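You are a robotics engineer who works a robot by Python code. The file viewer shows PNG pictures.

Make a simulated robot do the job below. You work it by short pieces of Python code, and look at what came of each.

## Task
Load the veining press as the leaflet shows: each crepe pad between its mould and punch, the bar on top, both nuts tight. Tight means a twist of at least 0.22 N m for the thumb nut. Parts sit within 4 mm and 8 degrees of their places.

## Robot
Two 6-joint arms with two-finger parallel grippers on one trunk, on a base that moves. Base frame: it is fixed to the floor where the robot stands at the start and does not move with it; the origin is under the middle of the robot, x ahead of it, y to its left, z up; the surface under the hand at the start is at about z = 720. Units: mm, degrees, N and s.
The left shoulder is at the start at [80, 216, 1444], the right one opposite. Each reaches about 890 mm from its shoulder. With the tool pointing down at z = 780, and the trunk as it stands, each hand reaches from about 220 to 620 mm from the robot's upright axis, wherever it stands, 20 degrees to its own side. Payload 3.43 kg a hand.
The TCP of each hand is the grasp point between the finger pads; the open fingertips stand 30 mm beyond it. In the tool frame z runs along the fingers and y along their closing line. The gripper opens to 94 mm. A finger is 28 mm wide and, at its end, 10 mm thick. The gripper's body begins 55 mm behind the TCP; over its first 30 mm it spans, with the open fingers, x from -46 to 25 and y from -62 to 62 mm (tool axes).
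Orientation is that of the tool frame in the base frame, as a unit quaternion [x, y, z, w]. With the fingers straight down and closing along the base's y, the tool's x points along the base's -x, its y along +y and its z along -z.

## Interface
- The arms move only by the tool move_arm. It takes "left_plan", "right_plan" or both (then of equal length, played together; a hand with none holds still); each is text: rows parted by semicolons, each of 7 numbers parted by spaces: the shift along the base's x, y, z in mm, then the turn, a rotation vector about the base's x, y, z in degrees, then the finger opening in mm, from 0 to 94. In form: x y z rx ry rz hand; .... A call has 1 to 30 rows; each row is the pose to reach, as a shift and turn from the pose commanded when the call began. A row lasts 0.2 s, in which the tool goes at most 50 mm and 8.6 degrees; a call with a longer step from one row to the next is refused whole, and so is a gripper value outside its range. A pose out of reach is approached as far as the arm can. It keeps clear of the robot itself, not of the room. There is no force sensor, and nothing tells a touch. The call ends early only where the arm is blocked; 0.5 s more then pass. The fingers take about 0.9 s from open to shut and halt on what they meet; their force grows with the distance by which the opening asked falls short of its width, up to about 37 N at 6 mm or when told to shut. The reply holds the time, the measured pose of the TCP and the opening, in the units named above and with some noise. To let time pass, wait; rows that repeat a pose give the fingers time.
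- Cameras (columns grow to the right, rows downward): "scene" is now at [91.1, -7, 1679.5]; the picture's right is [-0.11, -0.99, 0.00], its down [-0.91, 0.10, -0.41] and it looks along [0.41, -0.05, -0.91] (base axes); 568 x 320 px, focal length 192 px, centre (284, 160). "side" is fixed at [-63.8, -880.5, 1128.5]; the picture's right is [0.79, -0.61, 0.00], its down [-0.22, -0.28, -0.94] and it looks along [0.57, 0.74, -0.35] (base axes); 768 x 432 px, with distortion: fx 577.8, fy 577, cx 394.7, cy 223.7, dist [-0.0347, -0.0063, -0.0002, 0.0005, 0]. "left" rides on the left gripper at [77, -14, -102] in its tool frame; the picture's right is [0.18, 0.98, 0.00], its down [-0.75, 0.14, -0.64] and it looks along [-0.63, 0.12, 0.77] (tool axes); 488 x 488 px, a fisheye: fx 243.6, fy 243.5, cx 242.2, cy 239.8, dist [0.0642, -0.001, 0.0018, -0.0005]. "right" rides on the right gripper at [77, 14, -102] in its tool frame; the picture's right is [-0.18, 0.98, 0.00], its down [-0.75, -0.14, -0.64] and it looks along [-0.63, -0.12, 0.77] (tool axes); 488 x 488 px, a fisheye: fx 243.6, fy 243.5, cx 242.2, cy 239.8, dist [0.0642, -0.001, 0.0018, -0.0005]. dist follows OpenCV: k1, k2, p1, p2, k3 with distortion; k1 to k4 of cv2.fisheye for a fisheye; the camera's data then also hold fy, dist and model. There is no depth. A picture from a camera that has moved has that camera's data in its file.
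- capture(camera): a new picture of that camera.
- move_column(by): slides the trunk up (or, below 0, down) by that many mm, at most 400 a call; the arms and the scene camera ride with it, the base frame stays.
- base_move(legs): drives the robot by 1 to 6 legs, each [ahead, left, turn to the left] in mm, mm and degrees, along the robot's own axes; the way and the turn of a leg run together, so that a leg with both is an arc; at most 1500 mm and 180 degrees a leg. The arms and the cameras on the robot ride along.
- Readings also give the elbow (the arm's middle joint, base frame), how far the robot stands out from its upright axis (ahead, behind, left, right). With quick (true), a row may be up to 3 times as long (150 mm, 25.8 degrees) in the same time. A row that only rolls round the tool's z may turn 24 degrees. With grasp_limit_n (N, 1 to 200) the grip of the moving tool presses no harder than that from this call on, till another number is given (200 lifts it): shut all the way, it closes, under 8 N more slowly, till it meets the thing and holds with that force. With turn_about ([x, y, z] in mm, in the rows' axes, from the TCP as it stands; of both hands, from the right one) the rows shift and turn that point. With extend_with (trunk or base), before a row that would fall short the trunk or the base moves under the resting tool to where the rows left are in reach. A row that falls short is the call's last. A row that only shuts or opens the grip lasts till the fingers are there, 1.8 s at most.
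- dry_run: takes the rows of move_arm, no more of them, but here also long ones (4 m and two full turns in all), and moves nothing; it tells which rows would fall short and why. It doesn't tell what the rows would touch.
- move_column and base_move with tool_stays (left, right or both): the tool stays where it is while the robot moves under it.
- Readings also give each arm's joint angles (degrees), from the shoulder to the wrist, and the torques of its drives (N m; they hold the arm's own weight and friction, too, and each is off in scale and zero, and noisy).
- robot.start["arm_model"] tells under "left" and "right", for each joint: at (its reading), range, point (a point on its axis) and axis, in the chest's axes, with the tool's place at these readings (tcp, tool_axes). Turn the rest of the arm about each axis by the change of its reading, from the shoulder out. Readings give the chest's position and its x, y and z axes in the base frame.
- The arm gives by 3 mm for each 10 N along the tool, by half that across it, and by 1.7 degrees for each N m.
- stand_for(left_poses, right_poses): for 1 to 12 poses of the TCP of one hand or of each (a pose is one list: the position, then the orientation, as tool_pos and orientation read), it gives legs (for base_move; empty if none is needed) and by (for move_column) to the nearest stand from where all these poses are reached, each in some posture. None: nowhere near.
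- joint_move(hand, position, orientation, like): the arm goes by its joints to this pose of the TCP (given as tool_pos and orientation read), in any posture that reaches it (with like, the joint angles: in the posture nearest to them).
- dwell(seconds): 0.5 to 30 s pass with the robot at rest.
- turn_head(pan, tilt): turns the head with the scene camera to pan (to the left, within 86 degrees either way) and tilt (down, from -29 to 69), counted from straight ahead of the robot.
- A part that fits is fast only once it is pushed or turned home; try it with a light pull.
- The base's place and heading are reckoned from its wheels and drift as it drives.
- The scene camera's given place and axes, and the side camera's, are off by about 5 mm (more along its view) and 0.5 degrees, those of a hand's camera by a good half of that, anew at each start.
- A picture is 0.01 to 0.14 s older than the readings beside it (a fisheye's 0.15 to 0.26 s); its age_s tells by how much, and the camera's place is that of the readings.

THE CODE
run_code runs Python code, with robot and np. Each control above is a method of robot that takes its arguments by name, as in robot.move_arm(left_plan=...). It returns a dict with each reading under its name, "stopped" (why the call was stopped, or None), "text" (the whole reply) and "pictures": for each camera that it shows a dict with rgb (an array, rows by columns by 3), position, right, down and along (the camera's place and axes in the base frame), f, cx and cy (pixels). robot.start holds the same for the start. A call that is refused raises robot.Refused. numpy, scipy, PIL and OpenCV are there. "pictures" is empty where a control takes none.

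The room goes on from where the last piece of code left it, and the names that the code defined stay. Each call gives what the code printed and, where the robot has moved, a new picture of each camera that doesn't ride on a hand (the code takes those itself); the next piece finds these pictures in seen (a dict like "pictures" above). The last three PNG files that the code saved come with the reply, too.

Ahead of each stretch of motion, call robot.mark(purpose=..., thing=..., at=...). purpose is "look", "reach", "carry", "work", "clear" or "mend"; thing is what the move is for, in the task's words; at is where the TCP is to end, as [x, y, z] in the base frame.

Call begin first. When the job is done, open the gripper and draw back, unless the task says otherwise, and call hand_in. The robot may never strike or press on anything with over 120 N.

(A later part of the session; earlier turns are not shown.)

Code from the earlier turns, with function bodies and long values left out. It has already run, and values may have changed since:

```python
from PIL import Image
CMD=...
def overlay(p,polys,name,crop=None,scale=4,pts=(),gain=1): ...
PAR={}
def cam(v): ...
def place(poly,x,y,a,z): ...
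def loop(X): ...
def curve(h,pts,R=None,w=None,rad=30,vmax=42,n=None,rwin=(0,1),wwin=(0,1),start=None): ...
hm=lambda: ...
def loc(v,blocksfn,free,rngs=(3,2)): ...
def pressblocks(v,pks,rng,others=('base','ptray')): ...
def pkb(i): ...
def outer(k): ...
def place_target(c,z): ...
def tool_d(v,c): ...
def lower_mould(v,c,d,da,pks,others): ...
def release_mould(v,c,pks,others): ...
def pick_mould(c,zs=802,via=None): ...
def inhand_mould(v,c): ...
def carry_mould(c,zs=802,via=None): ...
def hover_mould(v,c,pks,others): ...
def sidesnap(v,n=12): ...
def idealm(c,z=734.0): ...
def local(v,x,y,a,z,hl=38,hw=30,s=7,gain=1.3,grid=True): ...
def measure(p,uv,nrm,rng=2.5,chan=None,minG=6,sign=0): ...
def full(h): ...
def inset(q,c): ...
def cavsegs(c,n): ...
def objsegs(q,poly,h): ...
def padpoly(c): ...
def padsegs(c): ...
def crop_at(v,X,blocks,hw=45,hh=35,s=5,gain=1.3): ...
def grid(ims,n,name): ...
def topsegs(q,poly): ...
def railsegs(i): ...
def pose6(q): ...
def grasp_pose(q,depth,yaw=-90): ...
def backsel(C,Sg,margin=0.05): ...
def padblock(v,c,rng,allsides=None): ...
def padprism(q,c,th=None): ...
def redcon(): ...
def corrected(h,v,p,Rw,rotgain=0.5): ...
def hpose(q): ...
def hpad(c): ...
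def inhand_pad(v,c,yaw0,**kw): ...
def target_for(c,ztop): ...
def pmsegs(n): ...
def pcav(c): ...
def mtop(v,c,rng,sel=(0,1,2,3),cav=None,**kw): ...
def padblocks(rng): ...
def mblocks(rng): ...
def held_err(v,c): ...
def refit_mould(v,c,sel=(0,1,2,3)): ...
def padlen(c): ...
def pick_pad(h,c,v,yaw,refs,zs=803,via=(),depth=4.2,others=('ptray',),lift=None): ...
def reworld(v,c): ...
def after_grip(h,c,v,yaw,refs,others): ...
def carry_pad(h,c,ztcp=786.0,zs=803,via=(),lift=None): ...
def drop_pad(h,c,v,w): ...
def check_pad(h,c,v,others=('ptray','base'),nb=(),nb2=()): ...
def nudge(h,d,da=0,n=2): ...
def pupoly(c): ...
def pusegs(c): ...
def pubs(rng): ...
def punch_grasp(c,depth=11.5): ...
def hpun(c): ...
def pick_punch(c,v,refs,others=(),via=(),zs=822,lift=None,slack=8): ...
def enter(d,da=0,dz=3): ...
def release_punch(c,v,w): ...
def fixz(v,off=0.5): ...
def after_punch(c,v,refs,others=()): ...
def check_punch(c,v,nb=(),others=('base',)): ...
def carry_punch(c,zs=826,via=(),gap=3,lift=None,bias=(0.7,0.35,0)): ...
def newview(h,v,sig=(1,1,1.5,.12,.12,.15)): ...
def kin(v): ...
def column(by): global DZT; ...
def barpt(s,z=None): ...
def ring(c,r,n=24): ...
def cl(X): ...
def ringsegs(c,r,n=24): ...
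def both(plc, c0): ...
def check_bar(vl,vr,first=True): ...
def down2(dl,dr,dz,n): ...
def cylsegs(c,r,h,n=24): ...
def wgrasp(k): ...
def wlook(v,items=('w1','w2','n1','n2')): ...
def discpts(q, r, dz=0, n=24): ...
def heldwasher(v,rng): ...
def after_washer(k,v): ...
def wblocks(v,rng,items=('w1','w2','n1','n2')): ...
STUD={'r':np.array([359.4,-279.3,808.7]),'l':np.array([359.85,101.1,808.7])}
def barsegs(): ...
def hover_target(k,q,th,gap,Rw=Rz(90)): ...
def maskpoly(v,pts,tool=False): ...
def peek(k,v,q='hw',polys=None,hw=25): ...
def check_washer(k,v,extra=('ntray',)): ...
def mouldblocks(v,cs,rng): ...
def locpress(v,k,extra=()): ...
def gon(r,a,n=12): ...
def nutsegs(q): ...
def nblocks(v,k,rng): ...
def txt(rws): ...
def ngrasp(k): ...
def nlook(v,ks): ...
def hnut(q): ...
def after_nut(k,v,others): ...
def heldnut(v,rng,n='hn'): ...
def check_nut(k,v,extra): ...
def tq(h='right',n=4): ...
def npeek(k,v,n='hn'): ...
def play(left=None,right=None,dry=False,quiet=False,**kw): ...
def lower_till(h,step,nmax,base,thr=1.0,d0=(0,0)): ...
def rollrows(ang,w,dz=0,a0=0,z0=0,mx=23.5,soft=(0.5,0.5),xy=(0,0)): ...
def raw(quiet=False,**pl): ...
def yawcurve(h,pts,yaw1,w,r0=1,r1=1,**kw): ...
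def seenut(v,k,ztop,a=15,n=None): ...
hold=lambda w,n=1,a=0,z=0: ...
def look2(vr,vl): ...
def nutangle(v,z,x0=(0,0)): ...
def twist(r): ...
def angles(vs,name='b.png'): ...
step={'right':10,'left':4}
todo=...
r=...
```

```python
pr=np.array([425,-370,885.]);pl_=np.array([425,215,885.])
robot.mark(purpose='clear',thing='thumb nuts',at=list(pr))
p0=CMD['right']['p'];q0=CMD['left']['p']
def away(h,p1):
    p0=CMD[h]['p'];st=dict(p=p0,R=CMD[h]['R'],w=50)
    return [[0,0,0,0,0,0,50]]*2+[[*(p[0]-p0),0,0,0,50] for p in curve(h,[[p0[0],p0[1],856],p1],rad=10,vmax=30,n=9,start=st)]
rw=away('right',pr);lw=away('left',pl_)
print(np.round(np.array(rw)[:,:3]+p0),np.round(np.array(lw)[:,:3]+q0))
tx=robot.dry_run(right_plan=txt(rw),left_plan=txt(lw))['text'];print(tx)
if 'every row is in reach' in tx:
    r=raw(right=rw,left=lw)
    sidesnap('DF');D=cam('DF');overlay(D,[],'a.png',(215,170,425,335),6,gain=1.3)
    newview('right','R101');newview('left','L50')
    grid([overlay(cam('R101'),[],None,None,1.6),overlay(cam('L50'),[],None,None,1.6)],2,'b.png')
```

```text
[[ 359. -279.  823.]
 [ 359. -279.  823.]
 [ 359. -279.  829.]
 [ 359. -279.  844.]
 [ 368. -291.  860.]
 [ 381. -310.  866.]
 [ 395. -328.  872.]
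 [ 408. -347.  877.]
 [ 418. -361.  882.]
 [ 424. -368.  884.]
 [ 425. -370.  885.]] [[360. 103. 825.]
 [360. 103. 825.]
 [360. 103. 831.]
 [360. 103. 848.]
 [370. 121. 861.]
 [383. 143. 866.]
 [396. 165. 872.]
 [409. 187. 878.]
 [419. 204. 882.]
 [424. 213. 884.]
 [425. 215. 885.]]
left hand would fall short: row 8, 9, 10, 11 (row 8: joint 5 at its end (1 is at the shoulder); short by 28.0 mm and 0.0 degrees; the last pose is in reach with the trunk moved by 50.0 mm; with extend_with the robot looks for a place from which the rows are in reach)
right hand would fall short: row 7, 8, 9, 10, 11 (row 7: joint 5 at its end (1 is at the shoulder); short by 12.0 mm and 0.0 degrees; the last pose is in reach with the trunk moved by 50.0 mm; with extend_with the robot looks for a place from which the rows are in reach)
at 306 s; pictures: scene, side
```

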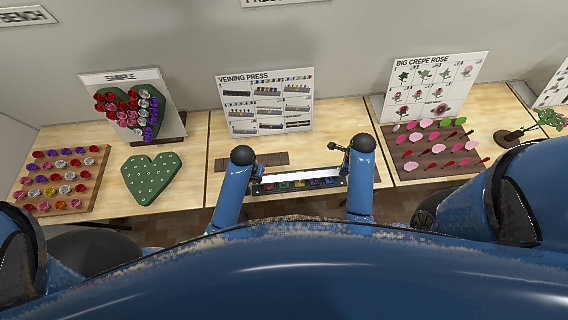

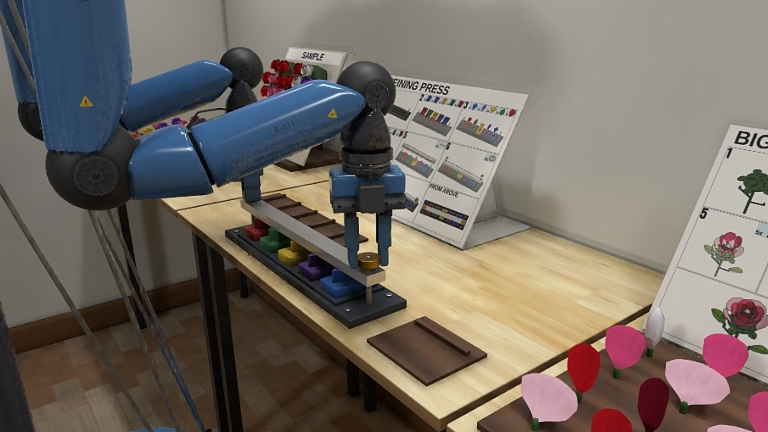

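```python
robot.mark(purpose='clear',thing='thumb nuts',at=list(CMD['right']['p']+[0,0,110]))
r=raw(right=hold(52,2),left=hold(52,2));print(twist(r))
look2('R101','L50');angles(['R100','R101','L49','L50'])
r=column(110)
sidesnap('DF');D=cam('DF');overlay(D,[],'c.png',(215,170,425,335),6,gain=1.3);
```

```text
308.2 right [ 359.  -278.7  823.2] cmd [ 359.4 -279.5  823. ] yaw cmd -117.0 yaw -117.1 w 51.8 j7 104.3 tq [0.07, 5.86, -0.23, 6.72, 0.11, 0.05, -0.03]
308.2 left [359.8  99.6 823.4] cmd [359.7 102.9 825. ] yaw cmd -17.0 yaw -17.0 w 51.7 j7 5.3 tq [0.94, 6.94, 0.32, 5.76, 0.24, -0.12, -0.12]
{'left': -0.04, 'right': 0.01}
right kin [ 359.29 -278.39  823.43]
left kin [359.87 100.82 823.98]
R100 [(np.float64(0.59), np.float64(24.6)), (np.float64(0.59), np.float64(24.8)), (np.float64(0.6), np.float64(25.0)), (np.float64(0.61), np.float64(25.0))] (array([-0.94, -0.08, 18.89,  0.02,  0.  , 24.6 ]), np.float64(16.595144204090435), 72)
R101 [(np.float64(0.64), np.float64(22.3)), (np.float64(0.64), np.float64(22.2)), (np.float64(0.64), np.float64(22.0)), (np.float64(0.65), np.float64(20.6))] (array([-0.59,  0.8 , 17.84,  0.04,  0.  , -7.7 ]), np.float64(16.794689453162437), 121)
L49 [(np.float64(0.54), np.float64(23.4)), (np.float64(0.54), np.float64(23.5)), (np.float64(0.55), np.float64(23.1)), (np.float64(0.82), np.float64(28.6))] (array([-1.09,  0.01, 19.96, -0.01, -0.01, 23.38]), np.float64(17.19477080916083), 58)
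L50 [(np.float64(0.55), np.float64(20.1)), (np.float64(0.56), np.float64(19.7)), (np.float64(0.56), np.float64(20.0)), (np.float64(0.56), np.float64(20.6))] (array([-0.92, -0.75, 18.68,  0.04,  0.04, 20.11]), np.float64(17.332828944196358), 103)
t 310.0 stopped None chest [0.4, 0.3, 1443.0]
right [360.1, -278.4, 933.1] [   0.      0.14 -117.07] w 51.8 j [12.7, -10.3, 0.0, 117.5, 0.1, -107.2, 104.3] tq [0.11, 6.07, -0.26, 6.97, 0.11, -0.04, -0.03]
left [359.8, 101.2, 933.3] [  0.12   0.12 -17.02] w 51.7 j [-22.2, -7.6, 0.0, 115.0, 0.1, -107.6, 5.3] tq [1.34, 7.01, 0.37, 6.19, 0.26, -0.14, -0.15]
at 310 s; pictures: scene, side, a.png, b.png, c.png
```

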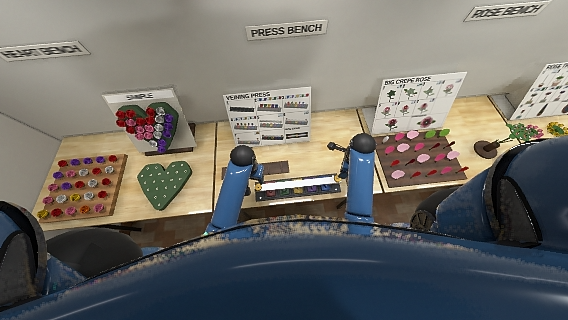

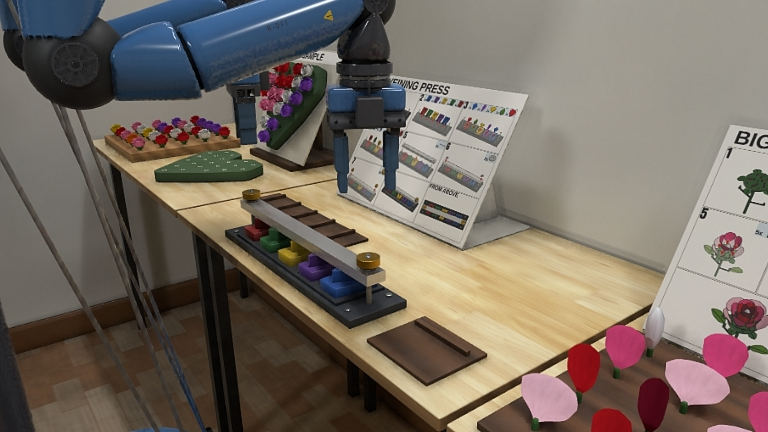

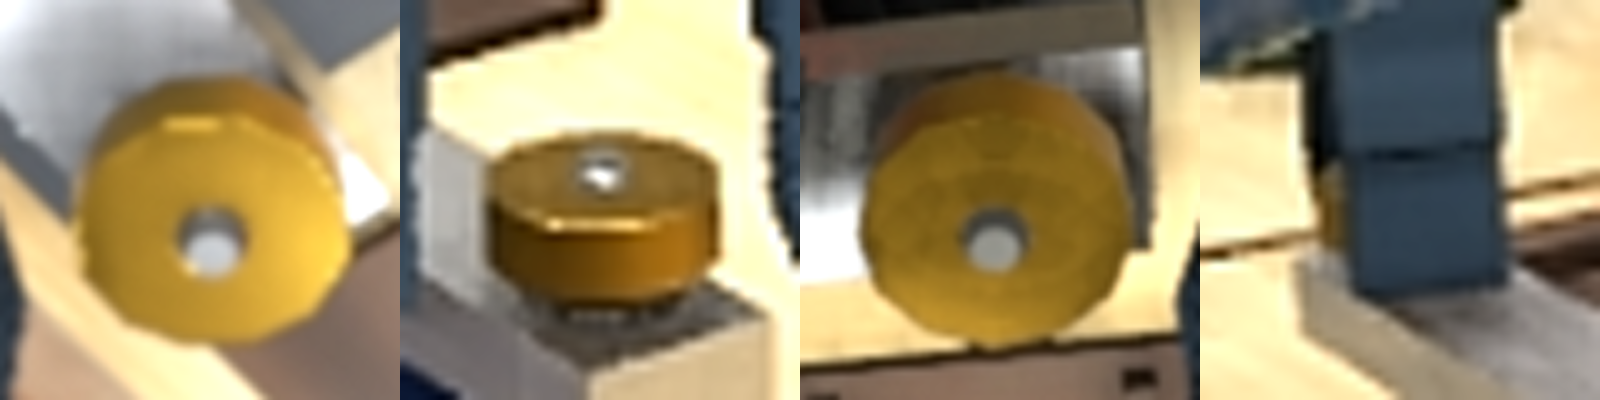

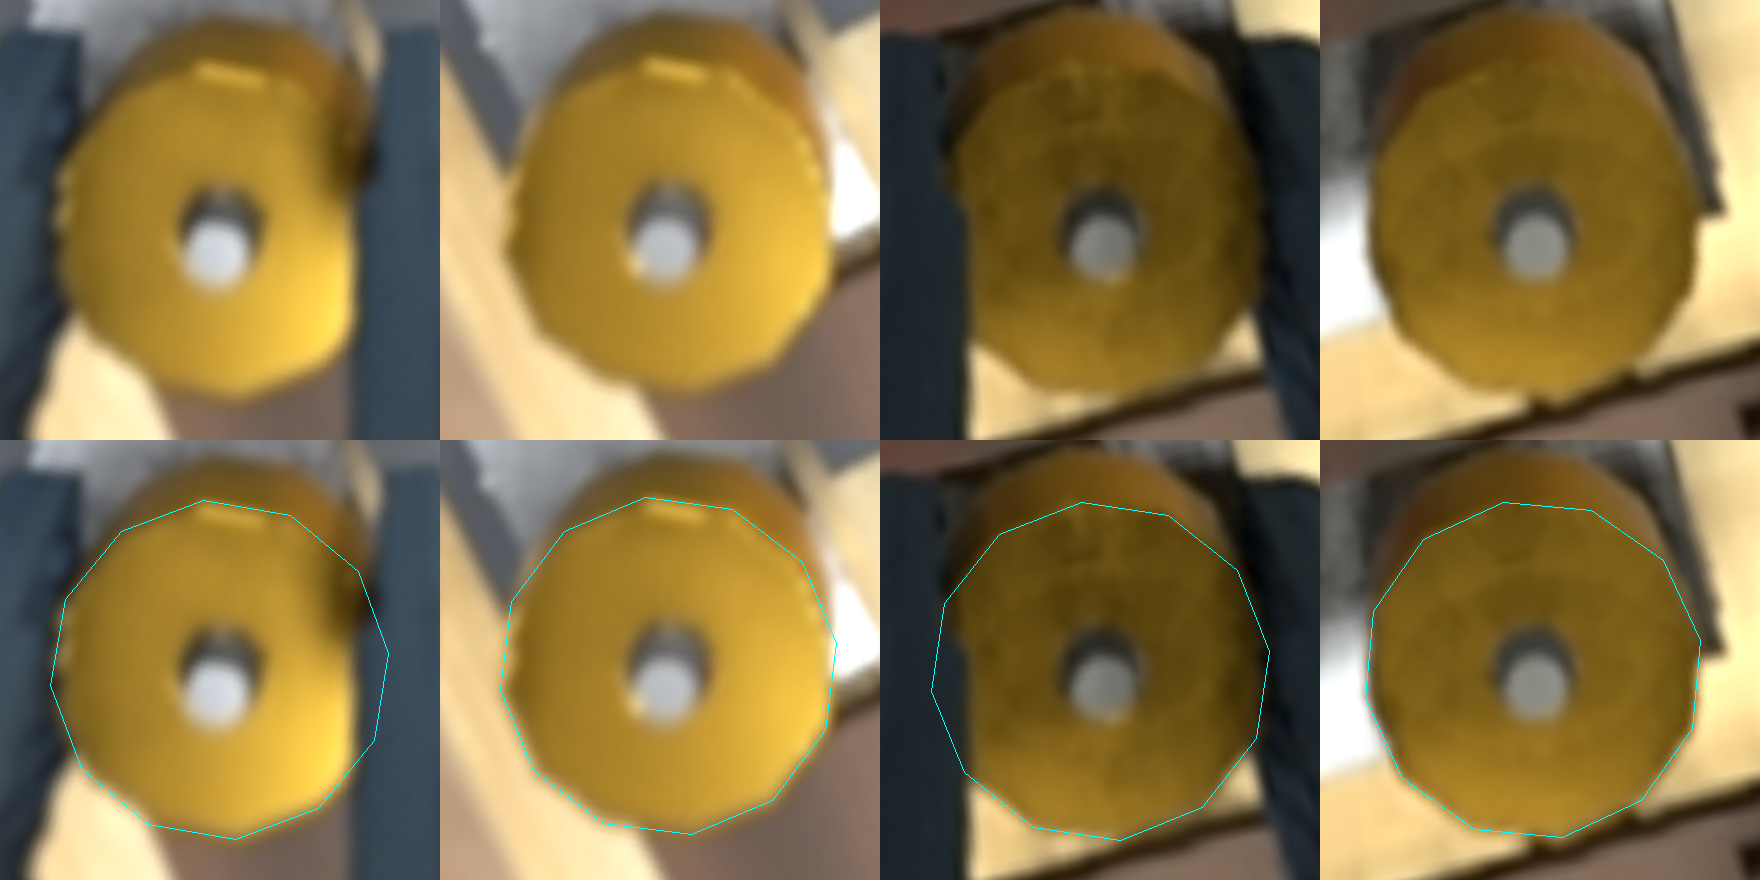

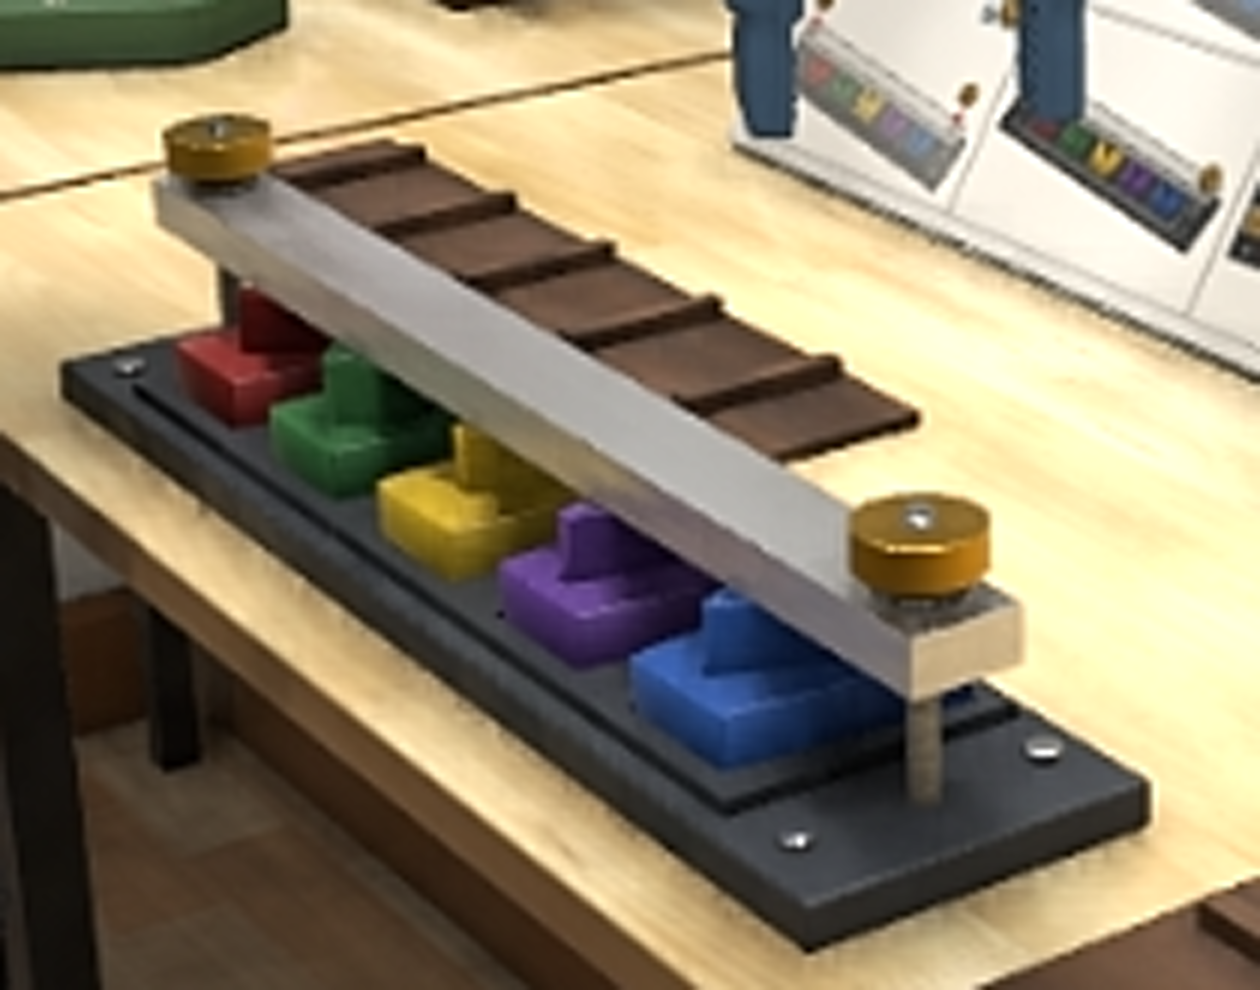

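```python
D=cam('DF')
polys=list(barsegs())
for c in ('red','green','yellow','purple','blue'):
    polys+=list(pmsegs('pm_'+c)[:4]);m=PAR['pm_'+c];polys+=list(loop(place(pupoly(c),m[0],m[1],m[2],772.3)))
for k in 'rl': polys+=[cl(ring(np.r_[STUD[k][:2],806.2],16.7)),cl(ring(np.r_[STUD[k][:2],790.0],12))]
overlay(D,polys,'a.png',(215,170,425,335),6,gain=1.2)
newview('right','R102');newview('left','L51')
grid([overlay(cam('R102'),[],None,(100,60,400,310),2.8),overlay(cam('L51'),[],None,(100,60,400,310),2.8)],2,'b.png')
s0=robot.start['pictures']['side']['rgb'].astype(float);s1=np.asarray(D['rgb'],float)
df=np.clip(np.abs(s0/s0.mean()-s1/s1.mean())*300,0,255)
Image.fromarray(np.concatenate([np.concatenate([s0,s1],1),np.concatenate([df,df*0],1)]).astype(np.uint8)).save('c.png')
```

```text
at 310 s; pictures: a.png, b.png, c.png
```

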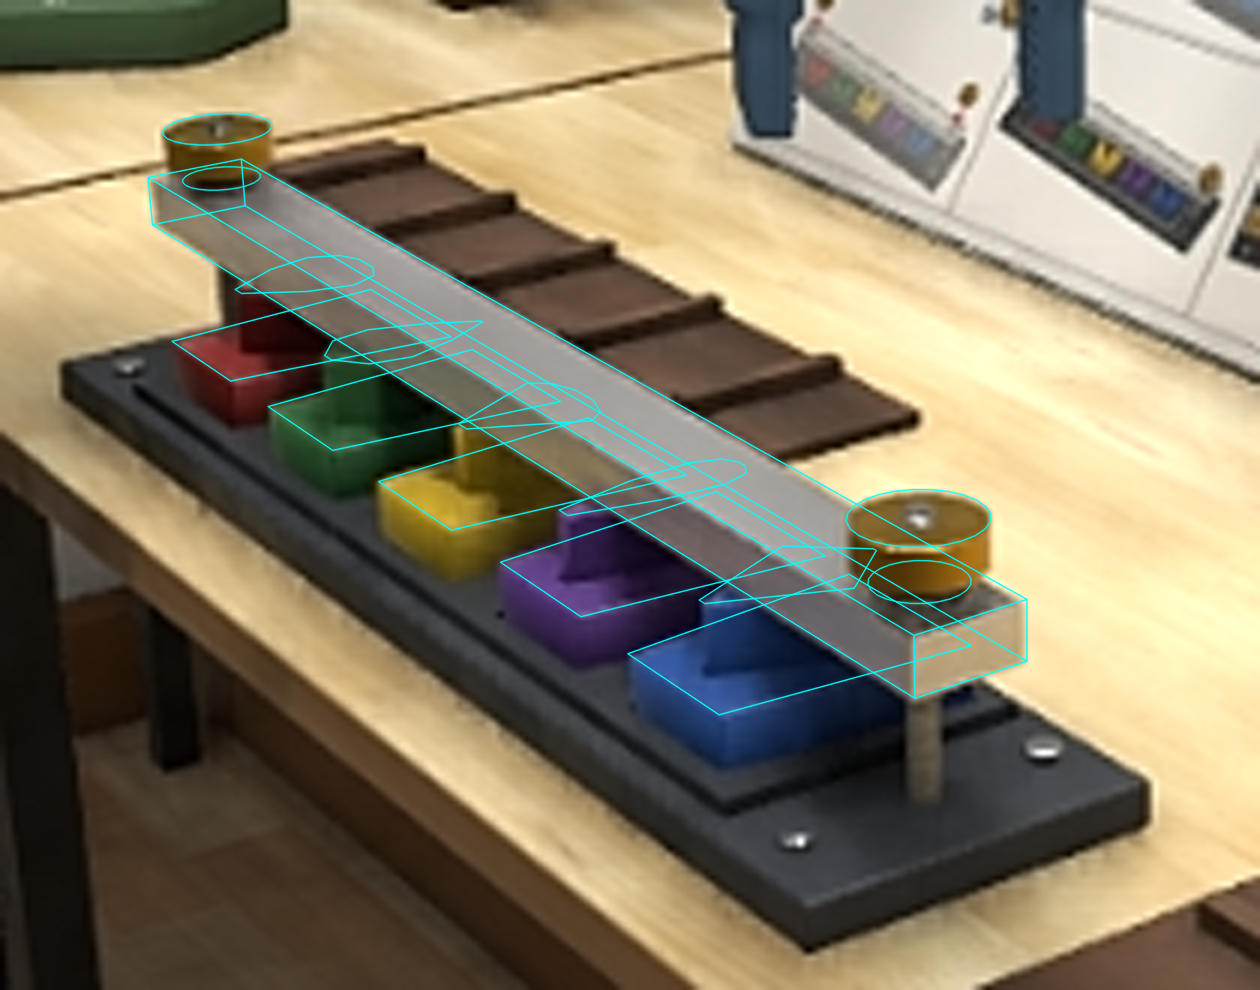

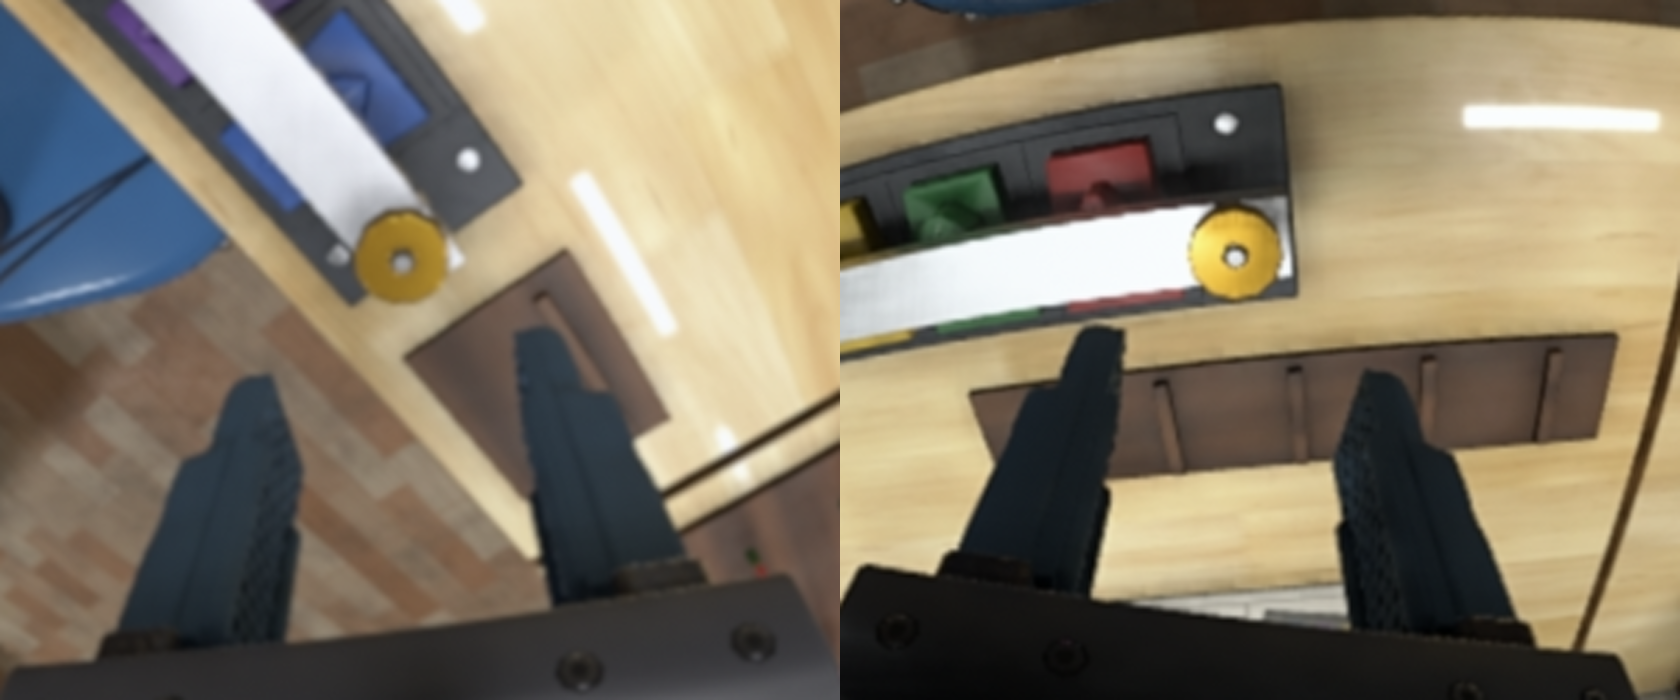

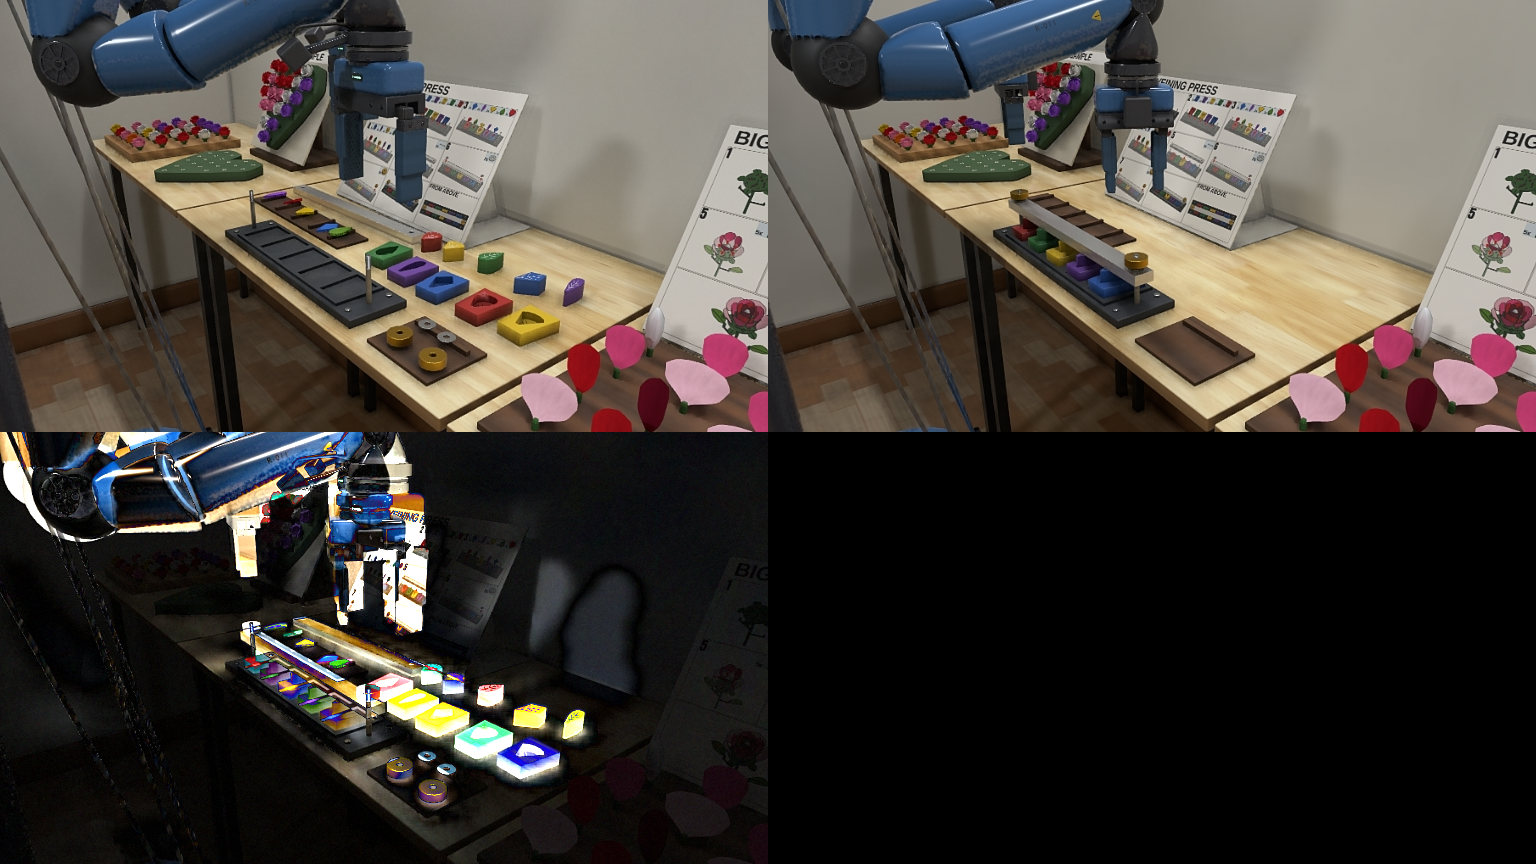

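Request:
hand_in()

```text
Handed in.
```

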